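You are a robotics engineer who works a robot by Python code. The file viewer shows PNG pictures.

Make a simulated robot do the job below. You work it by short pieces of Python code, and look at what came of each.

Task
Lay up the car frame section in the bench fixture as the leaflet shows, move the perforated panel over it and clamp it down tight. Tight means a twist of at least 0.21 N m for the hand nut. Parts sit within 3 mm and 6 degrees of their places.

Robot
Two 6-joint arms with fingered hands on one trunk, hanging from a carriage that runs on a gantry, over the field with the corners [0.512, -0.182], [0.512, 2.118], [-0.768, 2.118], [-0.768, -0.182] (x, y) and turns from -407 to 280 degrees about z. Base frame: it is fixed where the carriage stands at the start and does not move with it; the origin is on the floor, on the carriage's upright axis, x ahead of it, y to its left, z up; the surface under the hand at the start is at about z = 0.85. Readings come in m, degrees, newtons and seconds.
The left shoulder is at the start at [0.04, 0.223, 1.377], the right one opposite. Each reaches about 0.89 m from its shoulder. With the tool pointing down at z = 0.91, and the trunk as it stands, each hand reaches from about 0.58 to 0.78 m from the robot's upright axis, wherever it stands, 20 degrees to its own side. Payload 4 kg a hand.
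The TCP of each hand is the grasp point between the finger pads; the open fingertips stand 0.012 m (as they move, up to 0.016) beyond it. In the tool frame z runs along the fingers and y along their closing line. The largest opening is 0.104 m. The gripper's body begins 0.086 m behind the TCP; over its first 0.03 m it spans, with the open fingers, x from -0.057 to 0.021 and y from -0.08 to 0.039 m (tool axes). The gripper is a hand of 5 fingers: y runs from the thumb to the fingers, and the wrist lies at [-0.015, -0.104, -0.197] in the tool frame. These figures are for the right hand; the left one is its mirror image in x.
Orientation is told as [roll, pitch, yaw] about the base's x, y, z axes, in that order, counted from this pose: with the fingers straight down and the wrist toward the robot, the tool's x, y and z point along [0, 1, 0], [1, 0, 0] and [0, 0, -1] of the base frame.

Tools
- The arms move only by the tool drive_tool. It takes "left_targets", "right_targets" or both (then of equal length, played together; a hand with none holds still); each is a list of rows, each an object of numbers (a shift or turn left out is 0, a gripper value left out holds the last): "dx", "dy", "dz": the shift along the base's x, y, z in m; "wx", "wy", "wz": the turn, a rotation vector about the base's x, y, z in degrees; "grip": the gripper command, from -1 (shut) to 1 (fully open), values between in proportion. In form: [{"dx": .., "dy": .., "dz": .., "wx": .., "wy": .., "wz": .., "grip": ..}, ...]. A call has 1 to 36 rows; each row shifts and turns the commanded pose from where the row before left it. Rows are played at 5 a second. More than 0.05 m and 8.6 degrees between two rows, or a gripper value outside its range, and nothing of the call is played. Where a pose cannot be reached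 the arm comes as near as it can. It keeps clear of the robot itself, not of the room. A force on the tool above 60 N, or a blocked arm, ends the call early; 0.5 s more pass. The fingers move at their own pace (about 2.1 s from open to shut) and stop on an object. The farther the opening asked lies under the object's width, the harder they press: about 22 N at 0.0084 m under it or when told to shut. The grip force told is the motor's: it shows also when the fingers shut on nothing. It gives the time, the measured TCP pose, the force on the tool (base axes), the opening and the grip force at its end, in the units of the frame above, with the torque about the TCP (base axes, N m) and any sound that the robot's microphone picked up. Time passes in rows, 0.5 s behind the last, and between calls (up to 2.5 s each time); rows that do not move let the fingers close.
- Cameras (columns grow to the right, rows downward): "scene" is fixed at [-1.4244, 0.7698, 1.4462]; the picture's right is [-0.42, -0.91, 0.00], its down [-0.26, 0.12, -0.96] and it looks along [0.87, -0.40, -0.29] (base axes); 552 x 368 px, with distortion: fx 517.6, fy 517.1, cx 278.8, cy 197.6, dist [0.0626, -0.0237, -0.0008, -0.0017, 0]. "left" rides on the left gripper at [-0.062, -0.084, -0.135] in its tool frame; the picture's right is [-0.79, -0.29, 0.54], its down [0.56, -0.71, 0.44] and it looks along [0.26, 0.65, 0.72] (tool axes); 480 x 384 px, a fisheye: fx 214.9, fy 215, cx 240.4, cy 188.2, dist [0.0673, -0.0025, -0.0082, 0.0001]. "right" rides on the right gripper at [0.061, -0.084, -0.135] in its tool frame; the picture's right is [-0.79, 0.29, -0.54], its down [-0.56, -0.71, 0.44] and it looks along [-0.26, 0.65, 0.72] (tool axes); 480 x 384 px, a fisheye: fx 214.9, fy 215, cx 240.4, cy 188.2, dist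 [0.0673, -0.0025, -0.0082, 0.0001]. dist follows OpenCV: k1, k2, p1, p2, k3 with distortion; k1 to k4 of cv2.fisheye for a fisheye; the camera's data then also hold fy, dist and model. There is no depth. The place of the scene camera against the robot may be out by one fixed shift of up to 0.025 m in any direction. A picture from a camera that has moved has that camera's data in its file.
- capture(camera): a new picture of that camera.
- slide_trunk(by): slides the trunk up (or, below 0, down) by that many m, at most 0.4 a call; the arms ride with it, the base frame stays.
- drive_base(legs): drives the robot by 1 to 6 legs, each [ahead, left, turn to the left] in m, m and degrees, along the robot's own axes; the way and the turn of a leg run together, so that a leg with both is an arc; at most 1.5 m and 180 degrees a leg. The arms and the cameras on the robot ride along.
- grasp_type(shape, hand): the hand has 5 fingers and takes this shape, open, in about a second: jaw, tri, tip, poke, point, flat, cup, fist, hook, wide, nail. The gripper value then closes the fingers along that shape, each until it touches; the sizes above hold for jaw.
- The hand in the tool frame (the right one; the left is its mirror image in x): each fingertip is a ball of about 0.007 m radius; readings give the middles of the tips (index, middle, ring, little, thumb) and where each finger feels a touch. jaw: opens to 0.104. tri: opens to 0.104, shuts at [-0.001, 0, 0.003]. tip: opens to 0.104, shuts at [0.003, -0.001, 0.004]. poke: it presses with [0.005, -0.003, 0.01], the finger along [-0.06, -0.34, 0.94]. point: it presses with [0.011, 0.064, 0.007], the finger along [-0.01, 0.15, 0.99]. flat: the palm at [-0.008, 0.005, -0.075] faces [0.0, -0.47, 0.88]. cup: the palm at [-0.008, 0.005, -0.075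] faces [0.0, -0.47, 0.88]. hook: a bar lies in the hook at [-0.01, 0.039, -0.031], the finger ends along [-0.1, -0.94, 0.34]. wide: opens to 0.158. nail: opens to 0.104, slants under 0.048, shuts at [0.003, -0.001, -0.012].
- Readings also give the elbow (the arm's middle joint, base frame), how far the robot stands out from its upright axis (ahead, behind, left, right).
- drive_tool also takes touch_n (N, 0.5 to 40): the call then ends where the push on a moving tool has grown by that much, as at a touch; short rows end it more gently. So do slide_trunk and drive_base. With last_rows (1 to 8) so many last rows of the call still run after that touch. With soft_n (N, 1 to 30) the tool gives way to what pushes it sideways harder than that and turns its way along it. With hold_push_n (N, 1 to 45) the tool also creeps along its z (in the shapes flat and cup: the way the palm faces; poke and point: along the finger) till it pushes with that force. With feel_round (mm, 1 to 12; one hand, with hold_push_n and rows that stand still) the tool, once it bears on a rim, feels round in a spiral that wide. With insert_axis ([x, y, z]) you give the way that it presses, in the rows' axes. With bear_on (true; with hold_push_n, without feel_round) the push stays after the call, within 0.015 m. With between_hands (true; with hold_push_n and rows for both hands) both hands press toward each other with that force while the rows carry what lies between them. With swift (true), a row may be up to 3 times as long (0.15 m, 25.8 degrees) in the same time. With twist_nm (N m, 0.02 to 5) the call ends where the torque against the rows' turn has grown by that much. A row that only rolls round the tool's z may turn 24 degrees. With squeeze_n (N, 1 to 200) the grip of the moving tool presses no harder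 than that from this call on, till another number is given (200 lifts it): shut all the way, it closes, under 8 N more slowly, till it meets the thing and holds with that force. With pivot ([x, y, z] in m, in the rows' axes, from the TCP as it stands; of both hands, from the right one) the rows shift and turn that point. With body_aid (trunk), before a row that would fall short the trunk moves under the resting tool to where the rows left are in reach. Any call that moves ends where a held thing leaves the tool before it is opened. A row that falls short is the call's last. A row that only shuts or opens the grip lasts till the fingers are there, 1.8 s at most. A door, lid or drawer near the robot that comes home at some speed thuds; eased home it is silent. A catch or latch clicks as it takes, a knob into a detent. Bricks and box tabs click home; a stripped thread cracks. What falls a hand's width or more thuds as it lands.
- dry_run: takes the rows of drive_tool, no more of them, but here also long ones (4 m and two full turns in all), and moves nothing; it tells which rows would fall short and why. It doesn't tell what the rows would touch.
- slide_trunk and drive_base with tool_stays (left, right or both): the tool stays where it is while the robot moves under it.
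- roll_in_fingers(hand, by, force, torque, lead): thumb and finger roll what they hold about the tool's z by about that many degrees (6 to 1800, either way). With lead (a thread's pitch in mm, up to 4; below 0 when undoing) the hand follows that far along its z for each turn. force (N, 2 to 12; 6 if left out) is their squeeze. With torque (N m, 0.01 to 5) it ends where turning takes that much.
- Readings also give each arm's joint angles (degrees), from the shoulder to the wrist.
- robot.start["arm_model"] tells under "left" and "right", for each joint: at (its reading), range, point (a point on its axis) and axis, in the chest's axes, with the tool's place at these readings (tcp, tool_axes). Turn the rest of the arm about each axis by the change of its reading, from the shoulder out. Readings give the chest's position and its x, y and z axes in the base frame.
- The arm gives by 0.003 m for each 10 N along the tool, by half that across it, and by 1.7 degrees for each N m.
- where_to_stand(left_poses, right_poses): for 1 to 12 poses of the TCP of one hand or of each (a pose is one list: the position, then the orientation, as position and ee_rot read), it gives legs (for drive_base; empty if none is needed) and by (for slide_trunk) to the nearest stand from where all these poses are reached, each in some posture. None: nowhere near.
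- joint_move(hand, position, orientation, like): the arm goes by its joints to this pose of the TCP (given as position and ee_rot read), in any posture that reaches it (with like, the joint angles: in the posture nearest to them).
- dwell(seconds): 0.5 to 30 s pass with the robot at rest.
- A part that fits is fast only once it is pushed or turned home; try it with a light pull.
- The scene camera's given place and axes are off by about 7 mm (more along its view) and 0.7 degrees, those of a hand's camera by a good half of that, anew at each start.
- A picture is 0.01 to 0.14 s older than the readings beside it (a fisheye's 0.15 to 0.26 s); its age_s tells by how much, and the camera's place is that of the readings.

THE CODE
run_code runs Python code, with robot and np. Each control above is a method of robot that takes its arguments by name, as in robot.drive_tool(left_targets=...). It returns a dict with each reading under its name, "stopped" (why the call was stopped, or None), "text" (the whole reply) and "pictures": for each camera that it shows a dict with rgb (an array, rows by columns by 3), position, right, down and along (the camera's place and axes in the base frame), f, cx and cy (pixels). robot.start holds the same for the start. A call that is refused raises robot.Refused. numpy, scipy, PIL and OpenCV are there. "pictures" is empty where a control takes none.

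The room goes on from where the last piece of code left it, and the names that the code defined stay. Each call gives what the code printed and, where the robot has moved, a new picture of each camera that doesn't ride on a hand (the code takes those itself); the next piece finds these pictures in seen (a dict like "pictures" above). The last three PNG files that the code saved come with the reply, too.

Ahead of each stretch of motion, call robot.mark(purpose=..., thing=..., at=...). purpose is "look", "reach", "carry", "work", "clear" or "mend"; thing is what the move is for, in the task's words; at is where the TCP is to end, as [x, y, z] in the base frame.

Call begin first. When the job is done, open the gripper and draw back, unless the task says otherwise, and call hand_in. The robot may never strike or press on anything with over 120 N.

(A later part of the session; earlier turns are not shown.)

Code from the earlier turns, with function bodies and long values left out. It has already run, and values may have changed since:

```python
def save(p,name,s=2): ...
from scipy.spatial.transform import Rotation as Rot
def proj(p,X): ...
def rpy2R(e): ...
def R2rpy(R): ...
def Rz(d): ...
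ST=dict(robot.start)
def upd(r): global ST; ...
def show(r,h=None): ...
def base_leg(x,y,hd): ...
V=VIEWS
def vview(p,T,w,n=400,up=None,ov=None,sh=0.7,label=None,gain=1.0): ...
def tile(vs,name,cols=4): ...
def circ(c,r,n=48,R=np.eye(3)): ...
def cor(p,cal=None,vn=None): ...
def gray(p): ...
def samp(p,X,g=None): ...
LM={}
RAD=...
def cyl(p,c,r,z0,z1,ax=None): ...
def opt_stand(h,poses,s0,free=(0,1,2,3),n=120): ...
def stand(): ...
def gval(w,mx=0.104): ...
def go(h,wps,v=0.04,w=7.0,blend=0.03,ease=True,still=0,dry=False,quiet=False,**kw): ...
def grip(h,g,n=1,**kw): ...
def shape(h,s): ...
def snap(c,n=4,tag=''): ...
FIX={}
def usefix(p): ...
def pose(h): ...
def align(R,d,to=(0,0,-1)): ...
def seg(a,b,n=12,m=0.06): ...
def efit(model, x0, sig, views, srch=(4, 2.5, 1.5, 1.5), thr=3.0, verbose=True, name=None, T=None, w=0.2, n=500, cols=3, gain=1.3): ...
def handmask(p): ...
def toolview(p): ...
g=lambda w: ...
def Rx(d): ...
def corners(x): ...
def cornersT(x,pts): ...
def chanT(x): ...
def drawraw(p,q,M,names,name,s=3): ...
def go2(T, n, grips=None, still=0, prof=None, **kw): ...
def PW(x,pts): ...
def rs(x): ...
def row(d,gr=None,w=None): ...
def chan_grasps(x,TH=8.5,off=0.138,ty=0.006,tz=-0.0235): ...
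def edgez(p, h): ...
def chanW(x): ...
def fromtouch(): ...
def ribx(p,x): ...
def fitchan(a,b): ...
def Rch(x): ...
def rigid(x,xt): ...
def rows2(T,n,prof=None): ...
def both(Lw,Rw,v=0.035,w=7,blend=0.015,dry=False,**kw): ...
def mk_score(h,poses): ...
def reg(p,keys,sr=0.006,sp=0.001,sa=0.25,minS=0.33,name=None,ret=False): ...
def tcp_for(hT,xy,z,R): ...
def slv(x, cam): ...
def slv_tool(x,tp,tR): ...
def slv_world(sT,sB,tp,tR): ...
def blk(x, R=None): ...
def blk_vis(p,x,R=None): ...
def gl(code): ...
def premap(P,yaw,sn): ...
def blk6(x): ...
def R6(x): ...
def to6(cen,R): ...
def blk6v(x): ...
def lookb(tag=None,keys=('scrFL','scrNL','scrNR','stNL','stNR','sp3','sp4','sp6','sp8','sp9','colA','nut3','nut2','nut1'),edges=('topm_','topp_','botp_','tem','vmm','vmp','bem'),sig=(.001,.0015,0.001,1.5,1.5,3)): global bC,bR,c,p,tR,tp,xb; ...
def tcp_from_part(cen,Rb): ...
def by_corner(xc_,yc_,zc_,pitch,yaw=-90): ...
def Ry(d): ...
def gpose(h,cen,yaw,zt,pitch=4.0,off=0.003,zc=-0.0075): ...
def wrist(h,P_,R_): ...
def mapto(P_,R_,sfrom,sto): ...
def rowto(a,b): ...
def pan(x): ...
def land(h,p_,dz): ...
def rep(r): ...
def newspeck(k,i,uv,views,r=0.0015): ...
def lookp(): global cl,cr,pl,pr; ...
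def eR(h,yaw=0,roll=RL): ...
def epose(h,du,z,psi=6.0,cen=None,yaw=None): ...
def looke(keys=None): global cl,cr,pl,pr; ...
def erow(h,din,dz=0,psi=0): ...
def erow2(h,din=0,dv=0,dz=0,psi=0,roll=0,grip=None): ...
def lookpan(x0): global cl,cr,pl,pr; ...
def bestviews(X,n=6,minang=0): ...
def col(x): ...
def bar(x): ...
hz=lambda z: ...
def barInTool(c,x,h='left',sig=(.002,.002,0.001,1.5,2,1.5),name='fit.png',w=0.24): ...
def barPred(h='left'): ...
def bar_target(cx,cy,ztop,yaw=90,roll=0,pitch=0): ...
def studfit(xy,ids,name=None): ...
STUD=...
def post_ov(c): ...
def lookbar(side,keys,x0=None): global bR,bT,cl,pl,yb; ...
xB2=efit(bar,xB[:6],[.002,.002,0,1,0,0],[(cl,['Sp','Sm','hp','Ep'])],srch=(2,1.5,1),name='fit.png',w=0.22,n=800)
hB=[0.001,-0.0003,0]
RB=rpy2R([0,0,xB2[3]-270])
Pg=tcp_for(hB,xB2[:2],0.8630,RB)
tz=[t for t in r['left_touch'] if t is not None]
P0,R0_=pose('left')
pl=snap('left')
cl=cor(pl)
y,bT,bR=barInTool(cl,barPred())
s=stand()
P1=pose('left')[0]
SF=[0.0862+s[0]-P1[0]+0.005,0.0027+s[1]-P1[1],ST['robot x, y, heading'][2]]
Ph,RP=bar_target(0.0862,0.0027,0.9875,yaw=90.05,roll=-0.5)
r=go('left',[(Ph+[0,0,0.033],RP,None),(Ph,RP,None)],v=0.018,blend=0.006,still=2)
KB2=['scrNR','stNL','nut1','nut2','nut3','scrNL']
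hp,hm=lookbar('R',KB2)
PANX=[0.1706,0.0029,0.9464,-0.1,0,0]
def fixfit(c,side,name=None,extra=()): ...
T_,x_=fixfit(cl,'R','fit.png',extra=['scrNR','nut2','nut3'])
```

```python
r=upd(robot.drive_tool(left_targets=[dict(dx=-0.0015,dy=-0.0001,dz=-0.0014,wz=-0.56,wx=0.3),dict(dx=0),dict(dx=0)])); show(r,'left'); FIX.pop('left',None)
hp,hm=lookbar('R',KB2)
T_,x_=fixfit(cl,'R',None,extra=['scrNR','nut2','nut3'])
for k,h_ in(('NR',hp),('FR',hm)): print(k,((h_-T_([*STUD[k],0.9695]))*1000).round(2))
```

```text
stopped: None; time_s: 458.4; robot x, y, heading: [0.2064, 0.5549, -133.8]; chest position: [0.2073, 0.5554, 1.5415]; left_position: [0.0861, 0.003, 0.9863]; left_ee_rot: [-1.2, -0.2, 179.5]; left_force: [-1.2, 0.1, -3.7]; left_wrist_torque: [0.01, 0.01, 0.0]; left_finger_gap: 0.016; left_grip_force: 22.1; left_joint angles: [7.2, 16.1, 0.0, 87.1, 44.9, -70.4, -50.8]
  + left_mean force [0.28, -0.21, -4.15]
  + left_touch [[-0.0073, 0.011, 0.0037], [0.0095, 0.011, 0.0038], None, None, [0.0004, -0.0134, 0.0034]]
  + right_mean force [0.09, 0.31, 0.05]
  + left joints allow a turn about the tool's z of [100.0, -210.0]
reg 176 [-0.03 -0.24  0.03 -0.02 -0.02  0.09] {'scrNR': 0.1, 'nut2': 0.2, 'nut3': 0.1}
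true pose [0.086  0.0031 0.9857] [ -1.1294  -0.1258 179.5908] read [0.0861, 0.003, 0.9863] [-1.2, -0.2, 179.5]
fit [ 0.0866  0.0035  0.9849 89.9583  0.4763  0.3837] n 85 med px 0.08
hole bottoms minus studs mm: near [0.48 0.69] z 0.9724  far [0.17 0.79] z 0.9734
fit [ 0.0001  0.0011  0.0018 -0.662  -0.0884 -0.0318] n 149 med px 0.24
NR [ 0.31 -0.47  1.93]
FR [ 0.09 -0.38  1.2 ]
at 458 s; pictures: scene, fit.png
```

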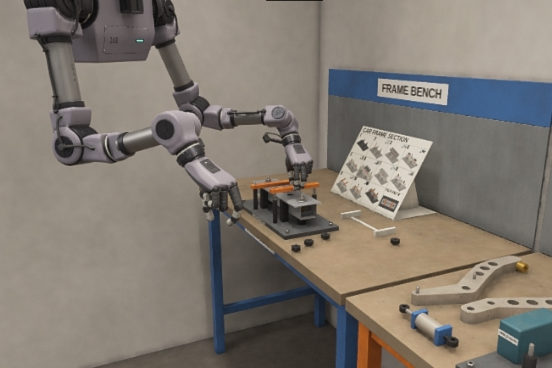

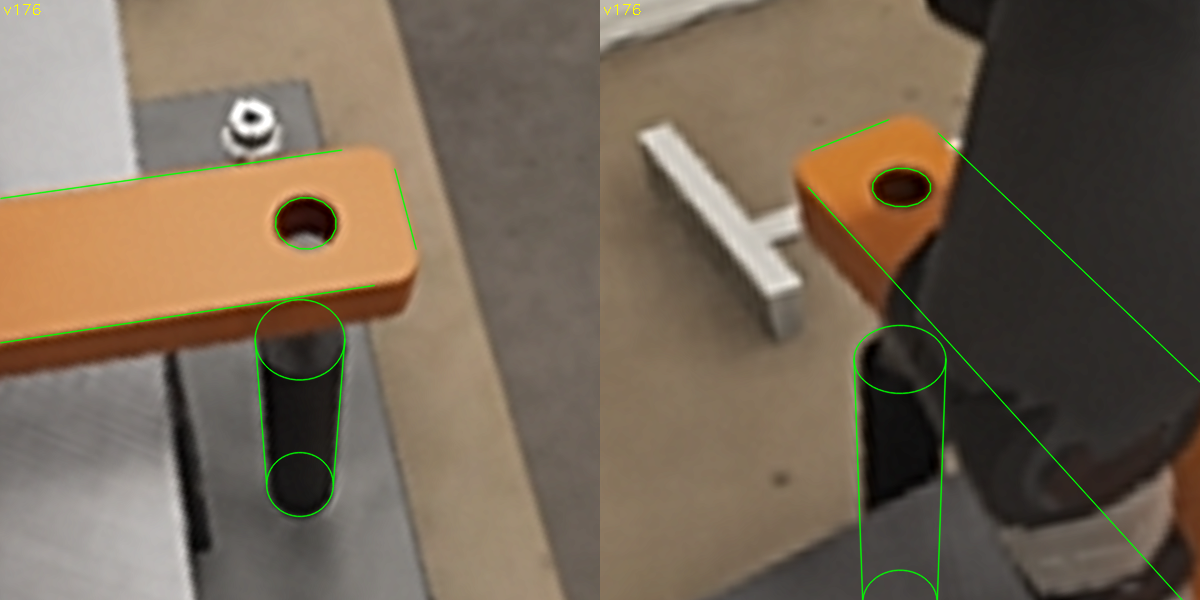

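```python
rows=[dict(dx=-0.0003,dy=-0.0005,dz=-0.001)]+[dict(dz=-0.0015)]*5+[dict(dx=0)]*1
r=upd(robot.drive_tool(left_targets=rows,touch_n=3)); show(r,'left'); FIX.pop('left',None)
hp,hm=lookbar('R',KB2)
if r['stopped'] is None and max(hp[2],hm[2])<0.9675 and r['left_force'][2]<-2.5:
    rows=[dict(dz=-0.003)]*5+[dict(dz=-0.002)]*2+[dict(dz=-0.001)]*2
    r=upd(robot.drive_tool(left_targets=rows,touch_n=5)); show(r,'left'); FIX.pop('left',None); rep(r)
    hp,hm=lookbar('R',KB2)
```

```text
stopped: None; time_s: 460.5; robot x, y, heading: [0.2064, 0.5549, -133.8]; chest position: [0.2074, 0.5554, 1.5415]; left_position: [0.0846, 0.0036, 0.9783]; left_ee_rot: [-1.2, -0.2, 179.5]; left_force: [0.2, 0.1, -3.6]; left_wrist_torque: [-0.05, -0.01, 0.03]; left_finger_gap: 0.016; left_grip_force: 21.9; left_joint angles: [7.7, 15.6, 0.0, 85.2, 44.8, -69.5, -51.9]
  + left_touch [[-0.0068, 0.0103, 0.004], [0.0107, 0.0116, 0.0036], None, None, [0.0012, -0.0126, 0.0035]]
  + left joints allow a turn about the tool's z of [90.0, -210.0]
reg 177 [ 0.41 -0.51 -0.39 -0.08 -0.08  0.03] {'scrNR': 0.1, 'nut2': 0.0, 'nut3': 0.1}
true pose [0.085  0.0023 0.9778] [ -1.0728  -0.0664 179.5802] read [0.0846, 0.0036, 0.9783] [-1.2, -0.2, 179.5]
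fit [ 0.0856  0.0026  0.977  89.886   0.126   0.3045] n 89 med px 0.08
hole bottoms minus studs mm: near [-0.36 -0.19] z 0.9646  far [-0.86 -0.08] z 0.9654
stopped: stopped in row 9 (left hand): the force on the tool changed by as much as was asked; the commanded pose now lies on the row's line, as far along as the tool got; time_s: 463.2; robot x, y, heading: [0.2064, 0.5548, -133.8]; chest position: [0.2073, 0.5553, 1.5414]; left_position: [0.0842, 0.0015, 0.9584]; left_ee_rot: [-1.2, -0.2, 179.5]; left_force: [-0.2, 0.9, -1.6]; left_wrist_torque: [0.0, -0.02, 0.04]; left_finger_gap: 0.016; left_grip_force: 22.0; left_joint angles: [8.5, 14.8, 0.0, 81.0, 45.0, -67.1, -54.7]
  + left_touch [[-0.007, 0.0112, 0.0036], [0.0096, 0.0109, 0.0038], None, None, [0.0009, -0.0132, 0.0032]]
  + left joints allow a turn about the tool's z of [70.0, -200.0]
  + stopped in row 9 (left hand) the force on the tool changed by as much as was asked; the commanded pose now lies on the row's line, as far along as the tool got
left F [-0.2, 0.9, -1.6] tips [[-7, 15, 5], [10, 15, 3], [26, -4, -65], [43, -8, -70], [1, -18, 3]] touch [[-7.0, 11.2, 3.6], [9.6, 10.9, 3.8], None, None, [0.9, -13.2, 3.2]]
    touch z world [0.955, 0.9544, None, None, 0.9551] tip z [0.9535, 0.9554, 1.0225, 1.0278, 0.9554]
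right F [-0.6, 0.9, 0.1] tips [[8, 28, 4], [-10, 27, 3], [-26, -7, -56], [-42, -10, -62], [0, -29, 3]] touch []
    touch z world [] tip z [1.0653, 1.066, 1.1254, 1.1315, 1.0667]
reg 178 [-0.1  -0.16 -0.01  0.01 -0.03  0.06] {'scrNR': 0.1, 'nut2': 0.1, 'nut3': 0.0}
true pose [0.084  0.0019 0.9583] [ -1.1967  -0.0963 179.6182] read [0.0842, 0.0015, 0.9584] [-1.2, -0.2, 179.5]
fit [ 0.0851  0.0019  0.958  89.6601 -0.6172 -0.4762] n 87 med px 0.12
hole bottoms minus studs mm: near [-0.38 -0.75] z 0.9466  far [-1.47 -0.64] z 0.9453
at 463 s; pictures: scene, fit.png
```

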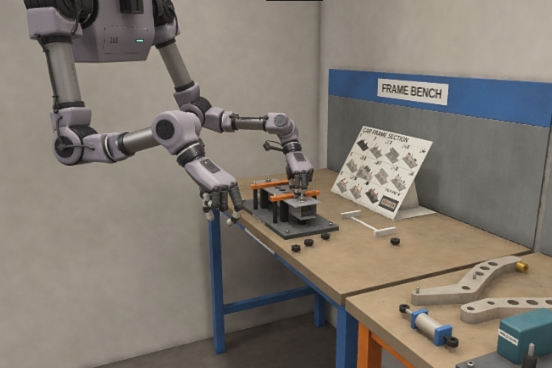

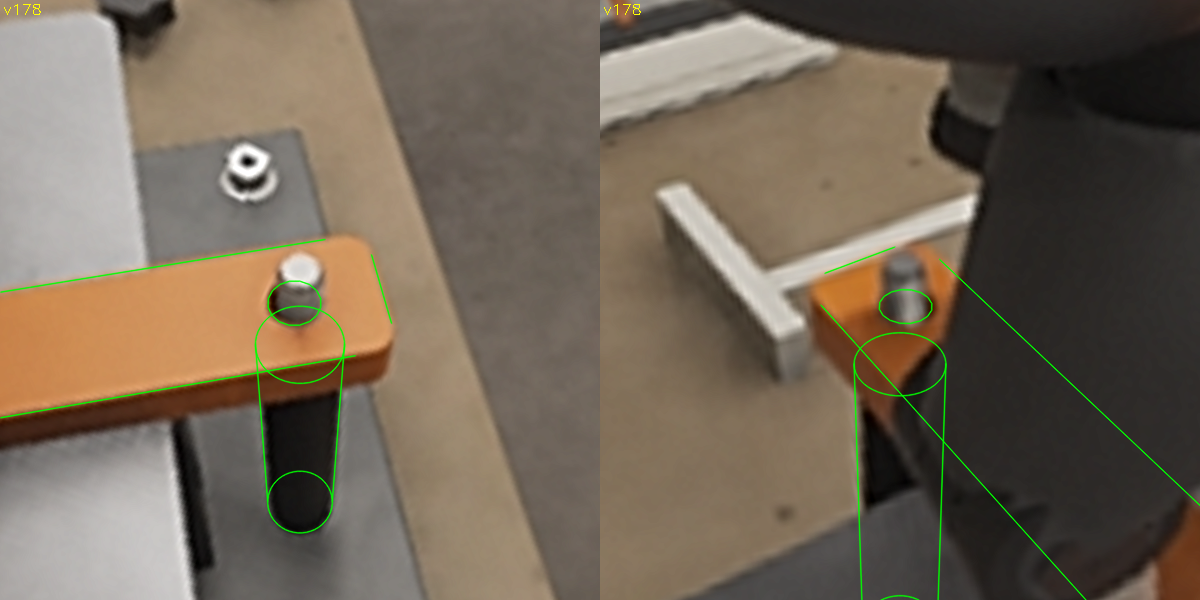

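```python
robot.mark(purpose='clear',thing='clamp bar',at=[0.084,0.002,1.03])
grip('left',gval(0.031),n=1); FIX.pop('left',None); P0,R0_=pose('left')
r=go('left',[(P0+[0,0,0.03],None,None),(P0+[0,0,0.075],-175,gval(0.045))],v=0.03,blend=0.01,still=1)
def nutm(x):
    # cx,cy,ztop,yaw,r0,amp,h,roll,pitch
    r0,amp,h=x[4:7]; R=Rot.from_euler('xy',[x[7],x[8]],degrees=True).as_matrix() if len(x)>7 else np.eye(3); c=np.array(x[:3]); t=np.linspace(0,2*np.pi,73)
    rr=r0+amp*np.cos(6*t); a=t+np.radians(x[3]); o=np.stack([rr*np.cos(a),rr*np.sin(a),0*t],1)@R.T
    return dict(top=c+o,bot=c+o-R[:,2]*h,hole=circ(c,0.004,16,R))
for k,X in dict(n1=LM['nut1'],n2=LM['nut2'],n3=LM['nut3'],n4=[-0.223,-0.184,0.868]).items(): print(k,bestviews(X,16))
ts=[vview(cor(V[i]),X,0.06,300,up=[0,0,1],gain=1.5) for i,X in [(i,LM['nut2']-[0,0,0.008]) for i in(154,156,168,175,178,169,172,15)]+[(i,[-0.223,-0.184,0.86]) for i in(155,157,158,159,160,162,163,174)]+[(i,LM['nut3']-[0,0,0.008]) for i in(156,168,175,178)]]
tile(ts,'nuts.png',5)
```

```text
stopped: None; time_s: 465.3; robot x, y, heading: [0.2064, 0.5549, -133.8]; chest position: [0.2073, 0.5551, 1.5415]; left_position: [0.0843, 0.0014, 0.9583]; left_ee_rot: [-1.2, -0.3, 179.5]; left_force: [0.5, -0.5, 1.1]; left_wrist_torque: [-0.05, 0.05, 0.07]; left_finger_gap: 0.0308; left_grip_force: 0.1; left_joint angles: [8.3, 14.8, 0.0, 81.1, 45.1, -66.9, -54.7]
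  + left_mean force [0.63, -0.1, 0.1]
  + left_touch [None, [0.0064, 0.0407, -0.0012], None, None, None]
  + right_mean force [0.15, 0.05, 0.11]
  + left joints allow a turn about the tool's z of [70.0, -200.0]
tips [[-0.0089, 0.0236, 0.0038], [0.0099, 0.0231, 0.004], [0.0259, -0.0066, -0.0562], [0.0416, -0.0099, -0.0623], [0.0, -0.0232, 0.0029]]
check: rows 4 margin 38 err 0.0000 maxx 0.37 elbow z 1.22 wrist 69 [  5.  17.   0.  98.  40. -73. -40.]
stopped: None; time_s: 466.5; robot x, y, heading: [0.2064, 0.5549, -133.8]; chest position: [0.2073, 0.5553, 1.5415]; left_position: [0.0847, 0.003, 1.0347]; left_ee_rot: [0.0, -0.1, -174.6]; left_force: [-0.3, -1.3, -0.9]; left_wrist_torque: [-0.03, -0.03, 0.03]; left_finger_gap: 0.044; left_grip_force: 0.0; left_joint angles: [4.8, 16.5, 0.0, 98.0, 39.7, -73.2, -39.2]
  + left joints allow a turn about the tool's z of [80.0, -180.0]
n1 [(0.245, 154), (0.251, 150), (0.251, 152), (0.274, 15), (0.279, 69), (0.279, 148), (0.286, 14), (0.288, 156), (0.291, 80), (0.296, 13), (0.299, 144), (0.299, 146), (0.3, 12), (0.3, 84), (0.322, 11), (0.326, 164)]
n2 [(0.238, 154), (0.244, 150), (0.244, 152), (0.262, 15), (0.273, 69), (0.273, 148), (0.277, 14), (0.28, 156), (0.285, 13), (0.289, 12), (0.296, 144), (0.296, 146), (0.299, 80), (0.304, 84), (0.309, 168), (0.311, 11)]
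n3 [(0.271, 15), (0.287, 14), (0.293, 13), (0.297, 12), (0.301, 168), (0.319, 11), (0.322, 80), (0.324, 84), (0.37, 79), (0.375, 83), (0.387, 178), (0.399, 177), (0.405, 176), (0.406, 175), (0.407, 105), (0.417, 71)]
n4 [(0.144, 112), (0.144, 118), (0.146, 120), (0.147, 122), (0.148, 116), (0.148, 124), (0.15, 114), (0.15, 126), (0.163, 132), (0.168, 134), (0.168, 136), (0.17, 130), (0.173, 138), (0.177, 140), (0.177, 142), (0.203, 110)]
at 467 s; pictures: scene, nuts.png
```

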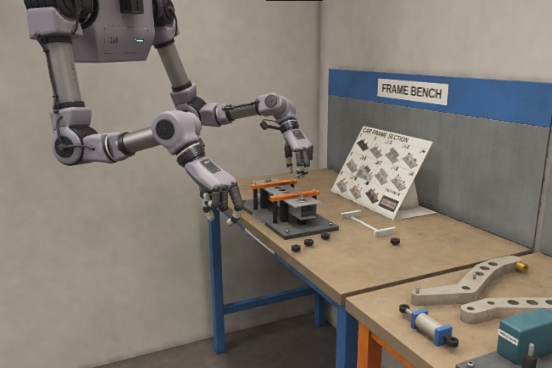

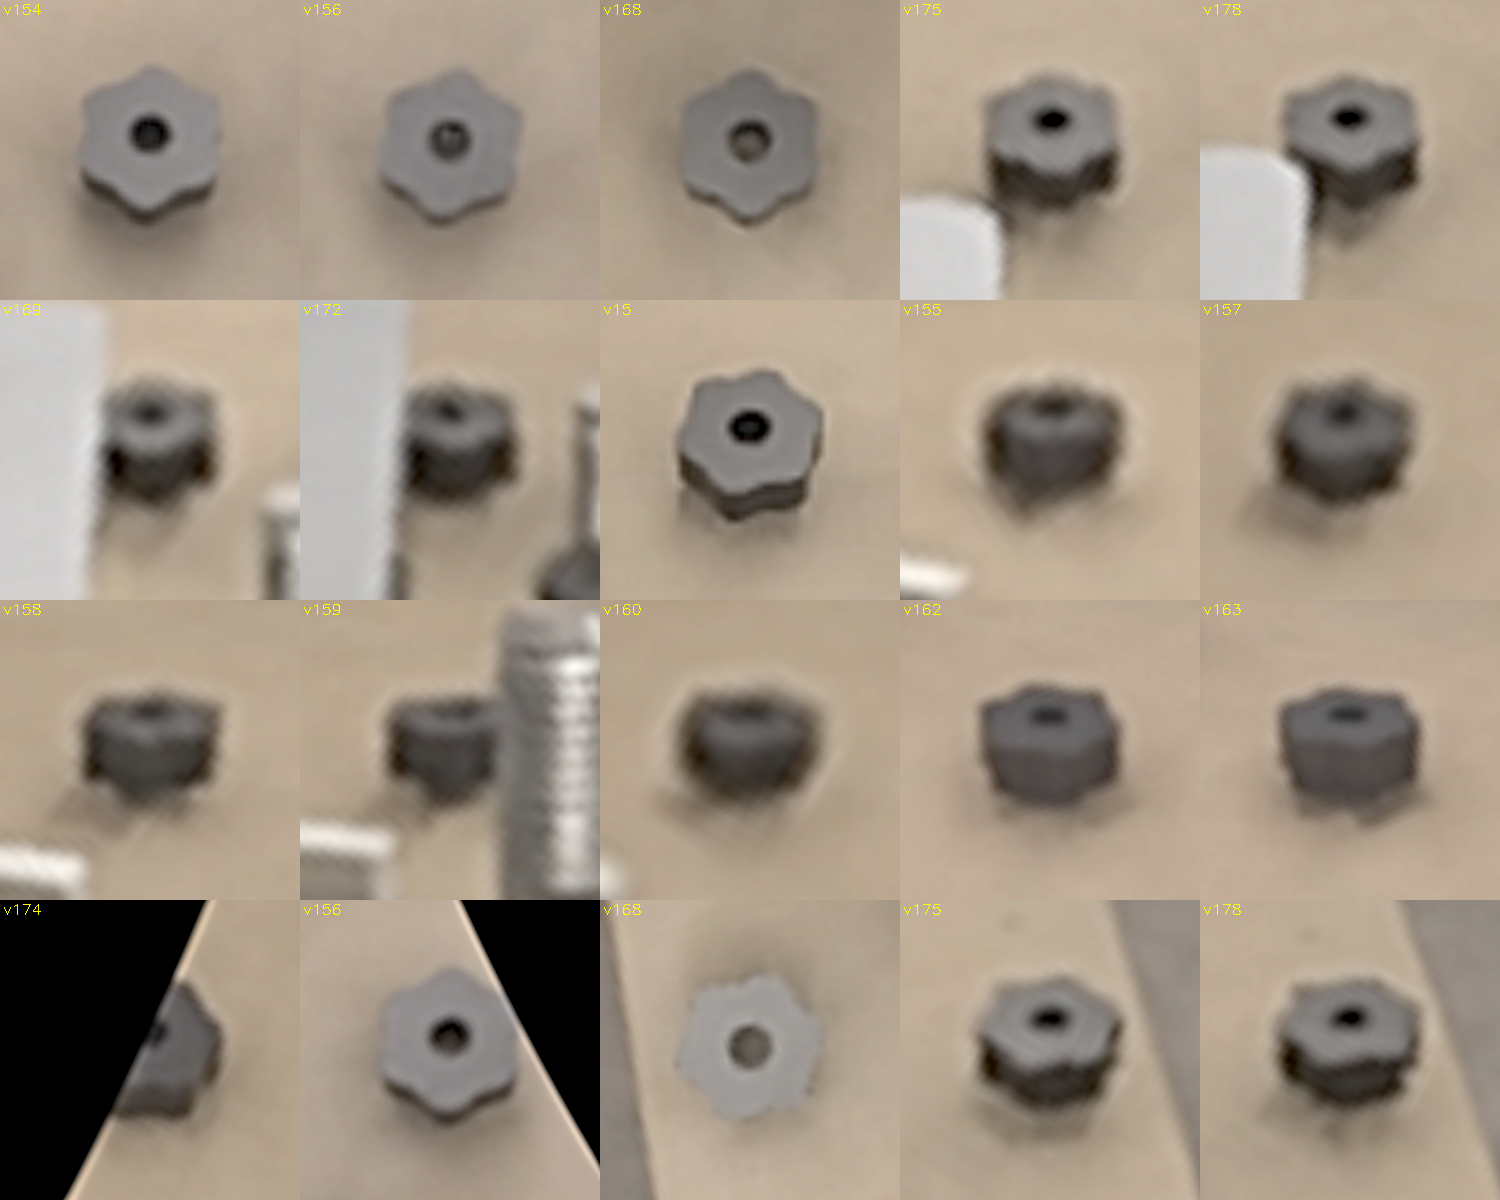

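```python
def nutfit(X,ids,free=False,name=None,z=None,tilt=False,rs=None):
    best=None
    cams=[cor(V[i]) for i in ids]
    # coarse yaw by edge strength
    sc=[]
    for yw in range(0,60,3):
        M=nutm([X[0],X[1],X[2],yw,*NS]); t=0
        for c in cams:
            g_=gray(c); o=M['top']-np.array(X); u=o/np.linalg.norm(o,axis=1,keepdims=True)
            t+=np.abs(samp(c,M['top']+0.0007*u,g_)-samp(c,M['top']-0.0007*u,g_)).mean()
        sc.append(t)
    yw=3*int(np.argmax(sc))
    x0=[X[0],X[1],X[2],yw,*NS]+([0,0] if tilt else []); sig=[.002,.002,.001 if z is None else z,5]+([.001,.0005,0] if free else [0,0,0])+([3,3] if tilt else [])
    return efit(nutm,x0,sig,[(c,['top','hole']) for c in cams],srch=(1.5,1,1),name=name,w=0.06,n=300,cols=5,gain=1.5)
NS=[0.014,0.001,0.012]
n2=nutfit(LM['nut2'],[154,156,168,15,148],True,'a.png'); NS=[n2[4],n2[5],0.012]
n1=nutfit(LM['nut1'],[15,14,168,164,165],False,'b.png')
n3=nutfit(LM['nut3'],[15,14,168,156,175],False,'c.png')
n4=nutfit([-0.2235,-0.185,0.8675],[157,162,163,155,160],False,'d.png')
```

```text
fit [-0.1148  0.057   0.8674  4.4299  0.0139  0.001   0.012 ] n 448 med px 0.09
fit [-0.0895 -0.0163  0.8672 17.2503  0.0139  0.001   0.012 ] n 438 med px 0.10
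fit [-0.1387  0.1137  0.8672 32.676   0.0139  0.001   0.012 ] n 428 med px 0.10
fit [-0.2228 -0.1838  0.8675  9.6458  0.0139  0.001   0.012 ] n 430 med px 0.17
at 467 s; pictures: b.png, c.png, d.png
```

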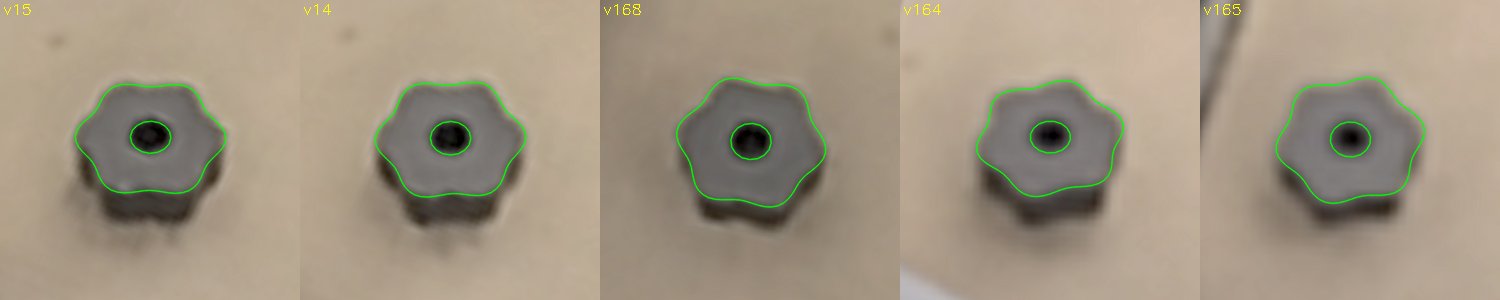

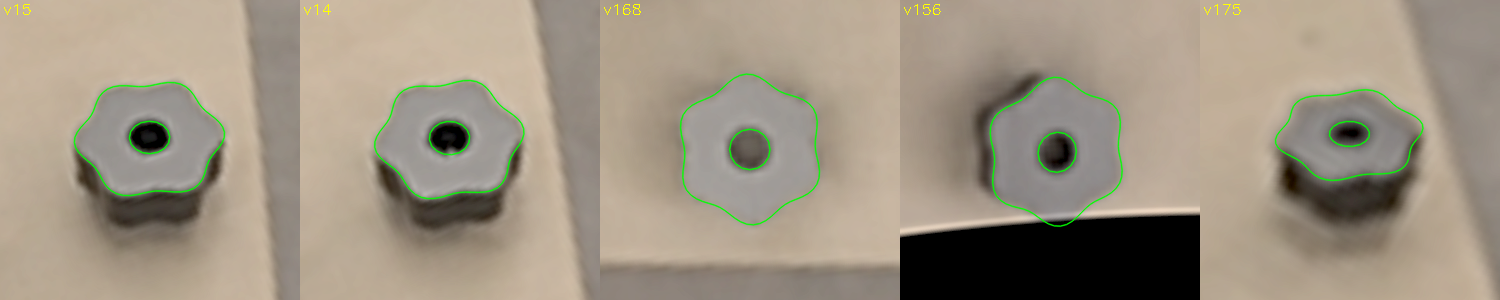

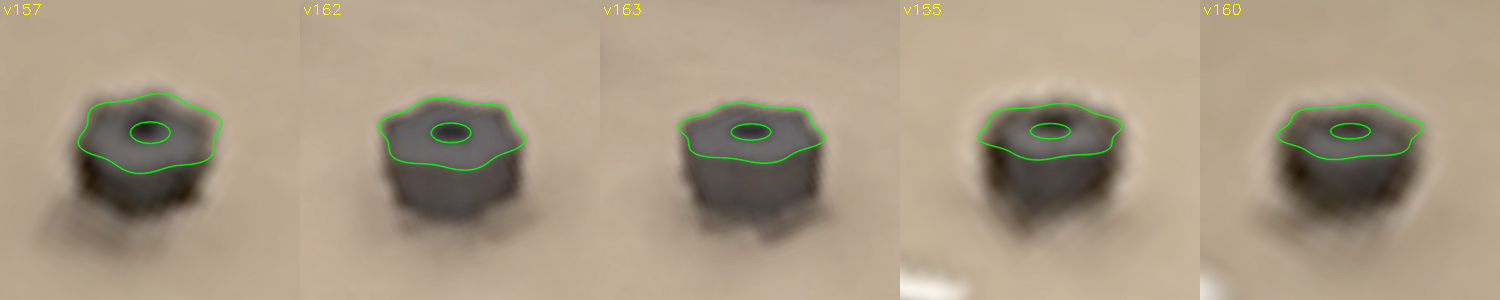

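```python
NUT={1:n1,2:n2,3:n3,4:n4}
ps=[(*n1[:2],0.865,-120),(*n1[:2],1.03,-120),(*n2[:2],0.865,-132.7),(*n2[:2],1.03,-132.7),(*STUD['FL'],0.975,-130),(*STUD['NL'],0.975,-130),(*STUD['NL'],1.03,-130),(*STUD['FL'],0.975,-170),(*STUD['NL'],0.975,-170)]
s=opt_stand('left',ps,[0.05,0.58,-125,1.52],n=200)
print(stand())
```

```text
stand [   0.0982    0.5825 -135.6126    1.5558]
(np.float64(-0.08954642790342954), np.float64(-0.01627623179618613), 0.865, -120) 7.9 [ 24.   1.   0.  28. -30. -18.  41.] elbow [0.11 0.28 1.25]
(np.float64(-0.08954642790342954), np.float64(-0.01627623179618613), 1.03, -120) 17.7 [ 12.  -0.   0.  82. -11. -58.  18.] elbow [0.15 0.33 1.22]
(np.float64(-0.11481873148423107), np.float64(0.056987517328542285), 0.865, -132.7) 10.9 [ 14.  -5.   0.  47. -15. -24.  14.] elbow [0.13 0.34 1.23]
(np.float64(-0.11481873148423107), np.float64(0.056987517328542285), 1.03, -132.7) 6.5 [  6.  -8.   0.  91. -10. -60.   3.] elbow [0.15 0.38 1.22]
(np.float64(0.256), np.float64(-0.0724), 0.975, -130) 16.8 [-22.  47.   0.  84.  48. -27.   1.] elbow [0.44 0.26 1.33]
(np.float64(0.2558), np.float64(0.0778), 0.975, -130) 10.1 [-46.  40.   0. 102.   7. -20.  38.] elbow [0.5  0.35 1.35]
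(np.float64(0.2558), np.float64(0.0778), 1.03, -130) 8.3 [-58.  57.   0. 107. -18. -18.  79.] elbow [0.53 0.29 1.43]
(np.float64(0.256), np.float64(-0.0724), 0.975, -170) 13.8 [ -8.  51.   0.  67.  95. -51. -74.] elbow [0.41 0.2  1.34]
(np.float64(0.2558), np.float64(0.0778), 0.975, -170) 7.2 [-43.  58.   0. 101.  87. -23. -53.] elbow [0.5  0.26 1.4 ]
[0.2073, 0.5553, np.float64(-133.97089370740883), 1.5415]
at 467 s; pictures: none, as the robot has not moved
```

```python
def stand_for(xy,hd=-120,rel=(0.51,0.28)):
    o=Rz(hd)[:2,:2]@np.array(rel); return [xy[0]-o[0],xy[1]-o[1],hd]
def ride(s):
    r=upd(robot.drive_base(legs=[base_leg(*s)])); FIX.pop('left',None); FIX.pop('right',None); print('ride',r['stopped'],ST['robot x, y, heading'],ST['left_position']); return r
hN=[-0.003,-0.001,0]
def nutyaw(n,near=-130):
    y=n[3]+30+11.5; return y+60*round((near-y)/60)
robot.mark(purpose='reach',thing='hand nut',at=[*n1[:2],0.865])
shape('left','tip')
ride(stand_for(n1[:2]))
RN=rpy2R([0,0,nutyaw(n1)]); Pg=tcp_for(hN,n1[:2],0.865,RN); print(nutyaw(n1))
r=go('left',[(Pg+[0,0,0.11],RN,gval(0.05)),(Pg+[0,0,0.03],RN,gval(0.044))],v=0.04,blend=0.02,still=3); print(r['left_fingertips'])
pl=snap('left'); save(pl,'l.png'); reg(pl,['nut2','nut3','scrNR','sq5'],name='reg.png'); usefix(pl); cl=cor(pl)
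m=nutfit(n1[:3],[pl['id']],name='fit.png',z=0)
```

```text
tips [[-0.0109, 0.0569, 0.003], [0.0107, -0.0038, -0.0429], [0.0259, -0.0066, -0.0562], [0.0416, -0.0099, -0.0623], [0.0, -0.0576, 0.0014]]
ride None [-0.0775, 0.5687, -120.4] [-0.0649, 0.0014, 1.034]
-121.24972282330063
check: rows 9 margin 25 err 0.0000 maxx 0.15 elbow z 1.20 wrist 37 [  8.   2.   0.  66.   4. -37.  -3.]
stopped: None; time_s: 472.4; robot x, y, heading: [-0.0753, 0.5653, -120.3]; chest position: [-0.0754, 0.5672, 1.5429]; left_position: [-0.087, -0.0185, 0.8936]; left_ee_rot: [-0.2, 0.2, -121.4]; left_force: [0.1, -0.1, 0.0]; left_wrist_torque: [0.0, -0.02, 0.01]; left_finger_gap: 0.0437; left_grip_force: 0.0; left_joint angles: [8.4, 2.0, 0.0, 65.7, 4.2, -37.4, -3.0]
  + left_mean force [-0.19, -0.09, -0.26]
  + right_mean force [-0.02, -0.06, -0.33]
  + left joints allow a turn about the tool's z of [70.0, -100.0]
[[-0.0081, 0.0285, 0.0041], [0.0095, -0.0036, -0.0469], [0.026, -0.0079, -0.0556], [0.0416, -0.0099, -0.0623], [-0.0008, -0.0298, 0.0029]]
reg 179 [-0.54  0.44 -0.43 -0.03 -0.    0.09] {'nut2': 0.1, 'nut3': 0.1}
true pose [-0.0882 -0.0175  0.8934] [  -0.1395    0.1812 -121.2625] read [-0.087, -0.0185, 0.8936] [-0.2, 0.2, -121.4]
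fit [-0.0895 -0.0166  0.8672 16.9969  0.0139  0.001   0.012 ] n 85 med px 0.10
at 472 s; pictures: scene, l.png, reg.png, fit.png
```

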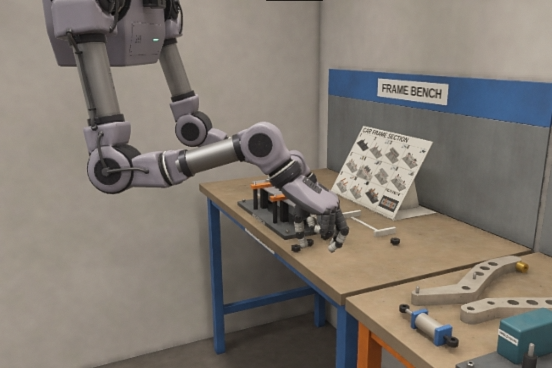

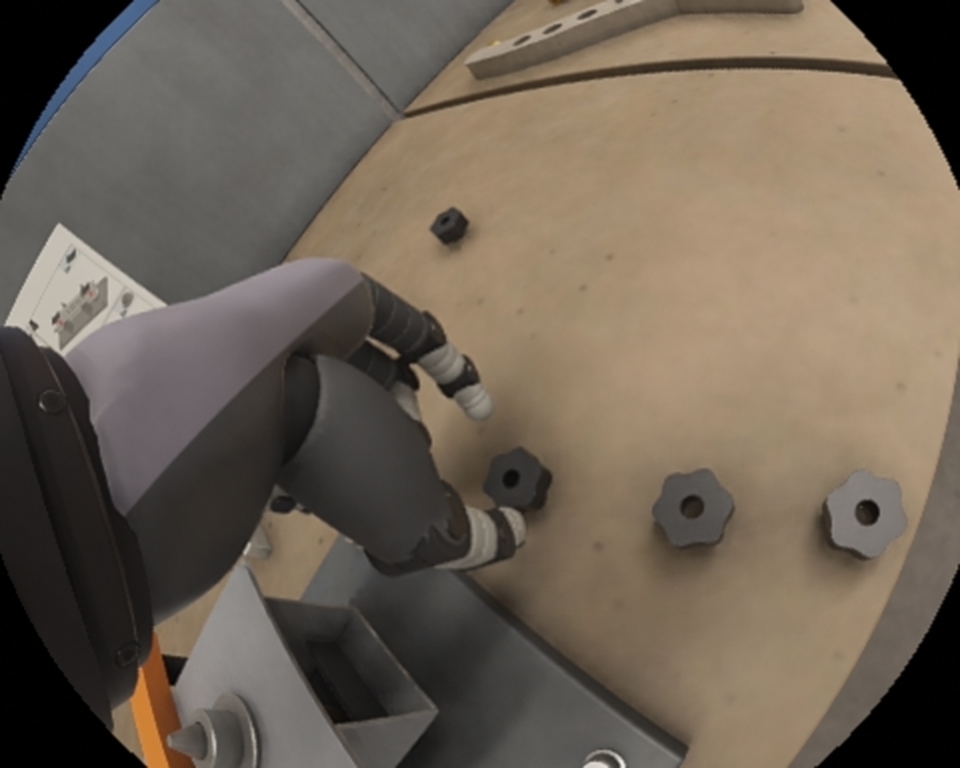

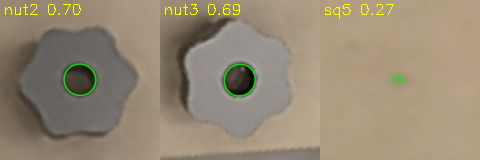

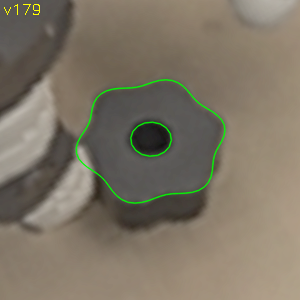

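```python
Pg=tcp_for([-0.0037,-0.0008,0],m[:2],0.8657,RN)
r=go('left',[(Pg+[0,0,0.016],RN,None),(Pg,RN,None)],v=0.007,blend=0.004,still=1,touch_n=4)
r=grip('left',-1,n=4,squeeze_n=10); rep(r)
pl=snap('left'); reg(pl,['nut2','nut3']); usefix(pl); cl=cor(pl)
m2=nutfit(m[:3],[pl['id']],name='fit.png',z=0.0003,tilt=True); P0,R0_=pose('left'); print(R0_.T@(m2[:3]-P0))
```

```text
check: rows 6 margin 25 err 0.0000 maxx 0.10 elbow z 1.21 wrist 31 [ 11.   2.   0.  56.   4. -31.  -4.]
stopped: None; time_s: 474.2; robot x, y, heading: [-0.0753, 0.5653, -120.3]; chest position: [-0.0754, 0.5672, 1.5429]; left_position: [-0.0865, -0.0198, 0.8667]; left_ee_rot: [0.3, -0.2, -121.4]; left_force: [0.7, -0.5, -0.7]; left_wrist_torque: [0.01, -0.02, 0.01]; left_finger_gap: 0.0439; left_grip_force: 0.0; left_joint angles: [11.0, 1.9, 0.0, 56.8, 4.1, -30.5, -3.7]
  + left joints allow a turn about the tool's z of [50.0, -80.0]
stopped: None; time_s: 476.5; robot x, y, heading: [-0.0753, 0.5653, -120.3]; chest position: [-0.0754, 0.5672, 1.5429]; left_position: [-0.0867, -0.0197, 0.8668]; left_ee_rot: [0.3, -0.2, -121.4]; left_force: [0.4, 0.3, -0.2]; left_wrist_torque: [-0.03, 0.01, -0.02]; left_finger_gap: 0.0232; left_grip_force: 10.8; left_joint angles: [11.0, 1.9, 0.0, 56.8, 4.1, -30.5, -3.7]
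  + left_mean force [0.12, -0.04, -0.12]
  + left_touch [[-0.006, 0.0139, 0.004], None, None, None, [-0.0007, -0.0118, 0.0025]]
  + right_mean force [0.0, 0.05, 0.05]
  + left joints allow a turn about the tool's z of [50.0, -80.0]
tips [[-0.0066, 0.0174, 0.0038], [0.0093, -0.0038, -0.0556], [0.0277, -0.0062, -0.0644], [0.0418, -0.0089, -0.068], [0.0004, -0.0188, 0.0025]]
left F [0.12, -0.04, -0.12] tips [[-7, 17, 4], [9, -4, -56], [28, -6, -64], [42, -9, -68], [0, -19, 2]] touch [[-6.0, 13.9, 4.0], None, None, None, [-0.7, -11.8, 2.5]]
    touch z world [0.8628, None, None, None, 0.8643] tip z [0.863, 0.9224, 0.9313, 0.935, 0.8642]
right F [0.0, 0.05, 0.05] tips [[8, 28, 4], [-10, 27, 3], [-26, -7, -56], [-42, -10, -62], [0, -29, 3]] touch []
    touch z world [] tip z [1.0658, 1.0664, 1.1257, 1.1318, 1.0671]
reg 180 [ 0.15 -0.51 -0.5  -0.04 -0.02  0.09] {'nut2': 0.1, 'nut3': 0.1}
true pose [-0.0871 -0.0197  0.8663] [   0.3974   -0.2296 -121.302 ] read [-0.0867, -0.0197, 0.8668] [0.3, -0.2, -121.4]
fit [-0.0903 -0.0175  0.8673 43.9468  0.0139  0.001   0.012  -2.1776 -3.1351] n 48 med px 0.25
[-0.0039 -0.0002 -0.001 ]
at 476 s; pictures: scene, fit.png
```

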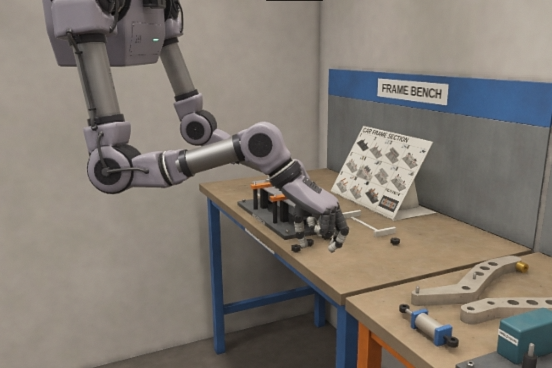

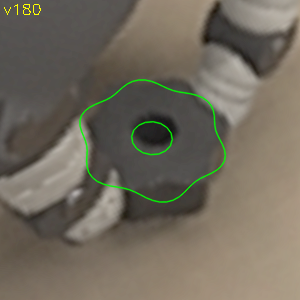

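```python
def nutm2(c,hidden=()):
    def f(x):
        M=nutm(x); R=Rot.from_euler('xy',[x[7],x[8]],degrees=True).as_matrix(); o=M['top']-x[:3]; d=c['position']-x[:3]; d[2]=0; d/=np.linalg.norm(d)
        ang=np.degrees(np.arctan2(np.cross(d,o)[:,2],o@d)); M['ang']=ang
        return M
    return f
def nutfit2(c,x0,sig=(.0015,.0015,.0005,6,0,0,0,2,2),name=None,ov=(),T=None,w=0.07,h='left'):
    x0=np.array(x0,float); M0=nutm(x0); P,R=pose(h)
    # leave out what the two fingertips hide
    tips=[P+R@np.array(ST[h+'_fingertips'][k]) for k in(0,4)]
    o=M0['top']-x0[:3]; d=c['position']-x0[:3]; d[2]=0; d/=np.linalg.norm(d)
    th=tips[1]; uvT=proj(c,th+R@np.array([0,-0.004,-0.007])); uvT2=proj(c,th+R@np.array([0,-0.012,-0.02]))
    segs={}
    for key in('top','bot'):
        uv=proj(c,M0[key]); ok=(np.linalg.norm(uv-uvT,axis=1)>15)&(np.linalg.norm(uv-uvT2,axis=1)>19)&(np.linalg.norm(uv-proj(c,th),axis=1)>(10 if key=='top' else 13))
        if key=='bot': ok&=(o@d)>0.006
        idx=np.where(ok)[0]
        for j,gp in enumerate(np.split(idx,np.where(np.diff(idx)>1)[0]+1)):
            if len(gp)>3: segs['%s%d'%(key,j)]=(key,gp)
    def model(x):
        M=nutm(x); return dict(hole=M['hole'],**{k:M[a][gp] for k,(a,gp) in segs.items()})
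    x=efit(model,x0,list(sig),[(c,['hole']+list(segs))],srch=(2,1.5,1,1),thr=2.0)
    if name: tile([vview(c,x[:3] if T is None else T,w,600,ov=list(model(x).values())+list(ov),gain=1.6),vview(c,x[:3] if T is None else T,w,600,gain=1.6)],name,2)
    return x
NS=[0.0139,0.001,0.0115]
m2=nutfit2(cl,[-0.0900,-0.0168,0.8673,17,*NS,0,0],sig=(.0015,.0015,.0001,6,0,0,0.001,.1,.1),name='fit0.png'); NS[2]=m2[6]
def nutInTool(m,h='left'):
    P,R=pose(h); Rn=Rot.from_euler('xy',m[7:9],degrees=True).as_matrix()@Rz(m[3]); return R.T@(m[:3]-P),R.T@Rn
def nutPred(h='left'):
    P,R=pose(h); Rn=R@nR; z=Rn[:,2]; ro=np.degrees(-np.arcsin(z[1])); pi=np.degrees(np.arctan2(z[0],z[2])); Rt=Rot.from_euler('xy',[ro,pi],degrees=True).as_matrix().T@Rn
    return np.r_[P+R@nT,np.degrees(np.arctan2(Rt[1,0],Rt[0,0])),NS,ro,pi]
nT,nR=nutInTool(m2); print(nT)
robot.mark(purpose='carry',thing='hand nut',at=[*STUD['FL'],0.985])
r=go('left',[(P0+[0,0,0.015],None,None),(P0+[0,0,0.17],-130,None)],v=0.04,blend=0.01); rep(r)
ride(stand_for(STUD['FL']))
def nut_target(xy,ztop,yaw):
    R=align(rpy2R([0,0,yaw]),-nR[:,2]); return tcp_for(nT,xy,ztop,R),R
Ph,RP=nut_target(STUD['FL'],0.9695+0.017+0.005,-130)
r=go('left',[(Ph+[0,0,0.033],RP,None),(Ph,RP,None)],v=0.018,blend=0.006,still=2); rep(r)
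pl=snap('left'); save(pl,'l.png'); reg(pl,['scrFL','scrNL','scrFR','stNL','stNR','sp3','sp4','sp6','sp8','sp9','nut2','nut3'],name='reg.png'); usefix(pl); cl=cor(pl); print(nutPred())
m3=nutfit2(cl,nutPred(),name='fit.png',ov=cyl(cl,STUD['FL'],0.004,0.9586,0.9695),w=0.08)
```

```text
fit [-0.0907 -0.0192  0.8673 11.5896  0.0139  0.001   0.0112 -0.0016 -0.0178] n 85 med px 0.08
[-0.0034  0.0014 -0.001 ]
check: rows 6 margin 25 err 0.0000 maxx 0.10 elbow z 1.20 wrist 35 [  5.   6.   0.  97.  12. -66. -10.]
stopped: None; time_s: 478.2; robot x, y, heading: [-0.0753, 0.5653, -120.3]; chest position: [-0.0754, 0.5672, 1.5429]; left_position: [-0.0866, -0.0198, 1.0375]; left_ee_rot: [-0.1, 0.0, -129.7]; left_force: [-0.2, -0.1, -0.8]; left_wrist_torque: [-0.02, 0.04, 0.01]; left_finger_gap: 0.0239; left_grip_force: 9.6; left_joint angles: [5.1, 5.9, 0.0, 97.1, 11.8, -65.6, -9.2]
  + left_touch [[-0.0055, 0.014, 0.004], None, None, None, [-0.0001, -0.0131, 0.0026]]
  + left joints allow a turn about the tool's z of [160.0, -180.0]
left F [-0.2, -0.1, -0.8] tips [[-7, 17, 4], [10, -3, -58], [26, -5, -66], [43, -8, -69], [0, -19, 2]] touch [[-5.5, 14.0, 4.0], None, None, None, [-0.1, -13.1, 2.6]]
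    touch z world [1.0335, None, None, None, 1.0349] tip z [1.0337, 1.0951, 1.1033, 1.1068, 1.035]
right F [0.4, 1.2, 0.5] tips [[8, 28, 4], [-10, 27, 3], [-26, -7, -56], [-42, -10, -62], [0, -29, 3]] touch []
    touch z world [] tip z [1.0659, 1.0664, 1.1257, 1.1318, 1.067]
ride None [0.2651, 0.5089, -119.9] [0.2556, -0.0743, 1.0353]
check: rows 4 margin 29 err 0.0000 maxx 0.44 elbow z 1.20 wrist 57 [  4.   6.   0.  89.  12. -57. -12.]
stopped: None; time_s: 481.9; robot x, y, heading: [0.2656, 0.5088, -119.9]; chest position: [0.2647, 0.5124, 1.5426]; left_position: [0.2579, -0.0734, 0.9914]; left_ee_rot: [0.4, -0.4, -130.0]; left_force: [0.7, -0.6, -0.4]; left_wrist_torque: [0.01, 0.0, 0.0]; left_finger_gap: 0.0226; left_grip_force: 10.1; left_joint angles: [4.5, 5.4, 0.0, 89.7, 12.0, -57.4, -11.7]
  + left_mean force [-0.2, -0.03, 0.13]
  + left_touch [[-0.0073, 0.0137, 0.0038], None, None, None, [-0.0002, -0.0129, 0.0029]]
  + right_mean force [0.24, 0.27, 0.17]
  + left joints allow a turn about the tool's z of [110.0, -160.0]
left F [-0.2, -0.03, 0.13] tips [[-7, 17, 4], [10, -3, -58], [26, -4, -66], [44, -7, -70], [0, -19, 3]] touch [[-7.3, 13.7, 3.8], None, None, None, [-0.2, -12.9, 2.9]]
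    touch z world [0.9876, None, None, None, 0.9884] tip z [0.9877, 1.049, 1.0573, 1.0619, 0.9879]
right F [0.24, 0.27, 0.17] tips [[8, 28, 4], [-10, 27, 3], [-26, -7, -56], [-42, -10, -62], [0, -29, 3]] touch []
    touch z world [] tip z [1.0646, 1.0652, 1.1245, 1.1306, 1.0659]
reg 181 [ 0.44 -0.03  0.32 -0.09 -0.04  0.05] {'stNL': 0.0, 'sp3': 0.1, 'sp4': 0.1, 'sp8': 0.0, 'sp9': 0.2}
true pose [ 0.2574 -0.0731  0.9919] [   0.5702   -0.3689 -129.9914] read [0.2579, -0.0734, 0.9914] [0.4, -0.4, -130.0]
[ 0.2539 -0.0721  0.9929  2.9012  0.0139  0.001   0.0112 -0.2221 -0.0602]
fit [ 0.2537 -0.0716  0.9924  5.9167  0.0139  0.001   0.0112 -0.3445 -1.4142] n 88 med px 0.11
at 482 s; pictures: scene, l.png, reg.png, fit.png
```

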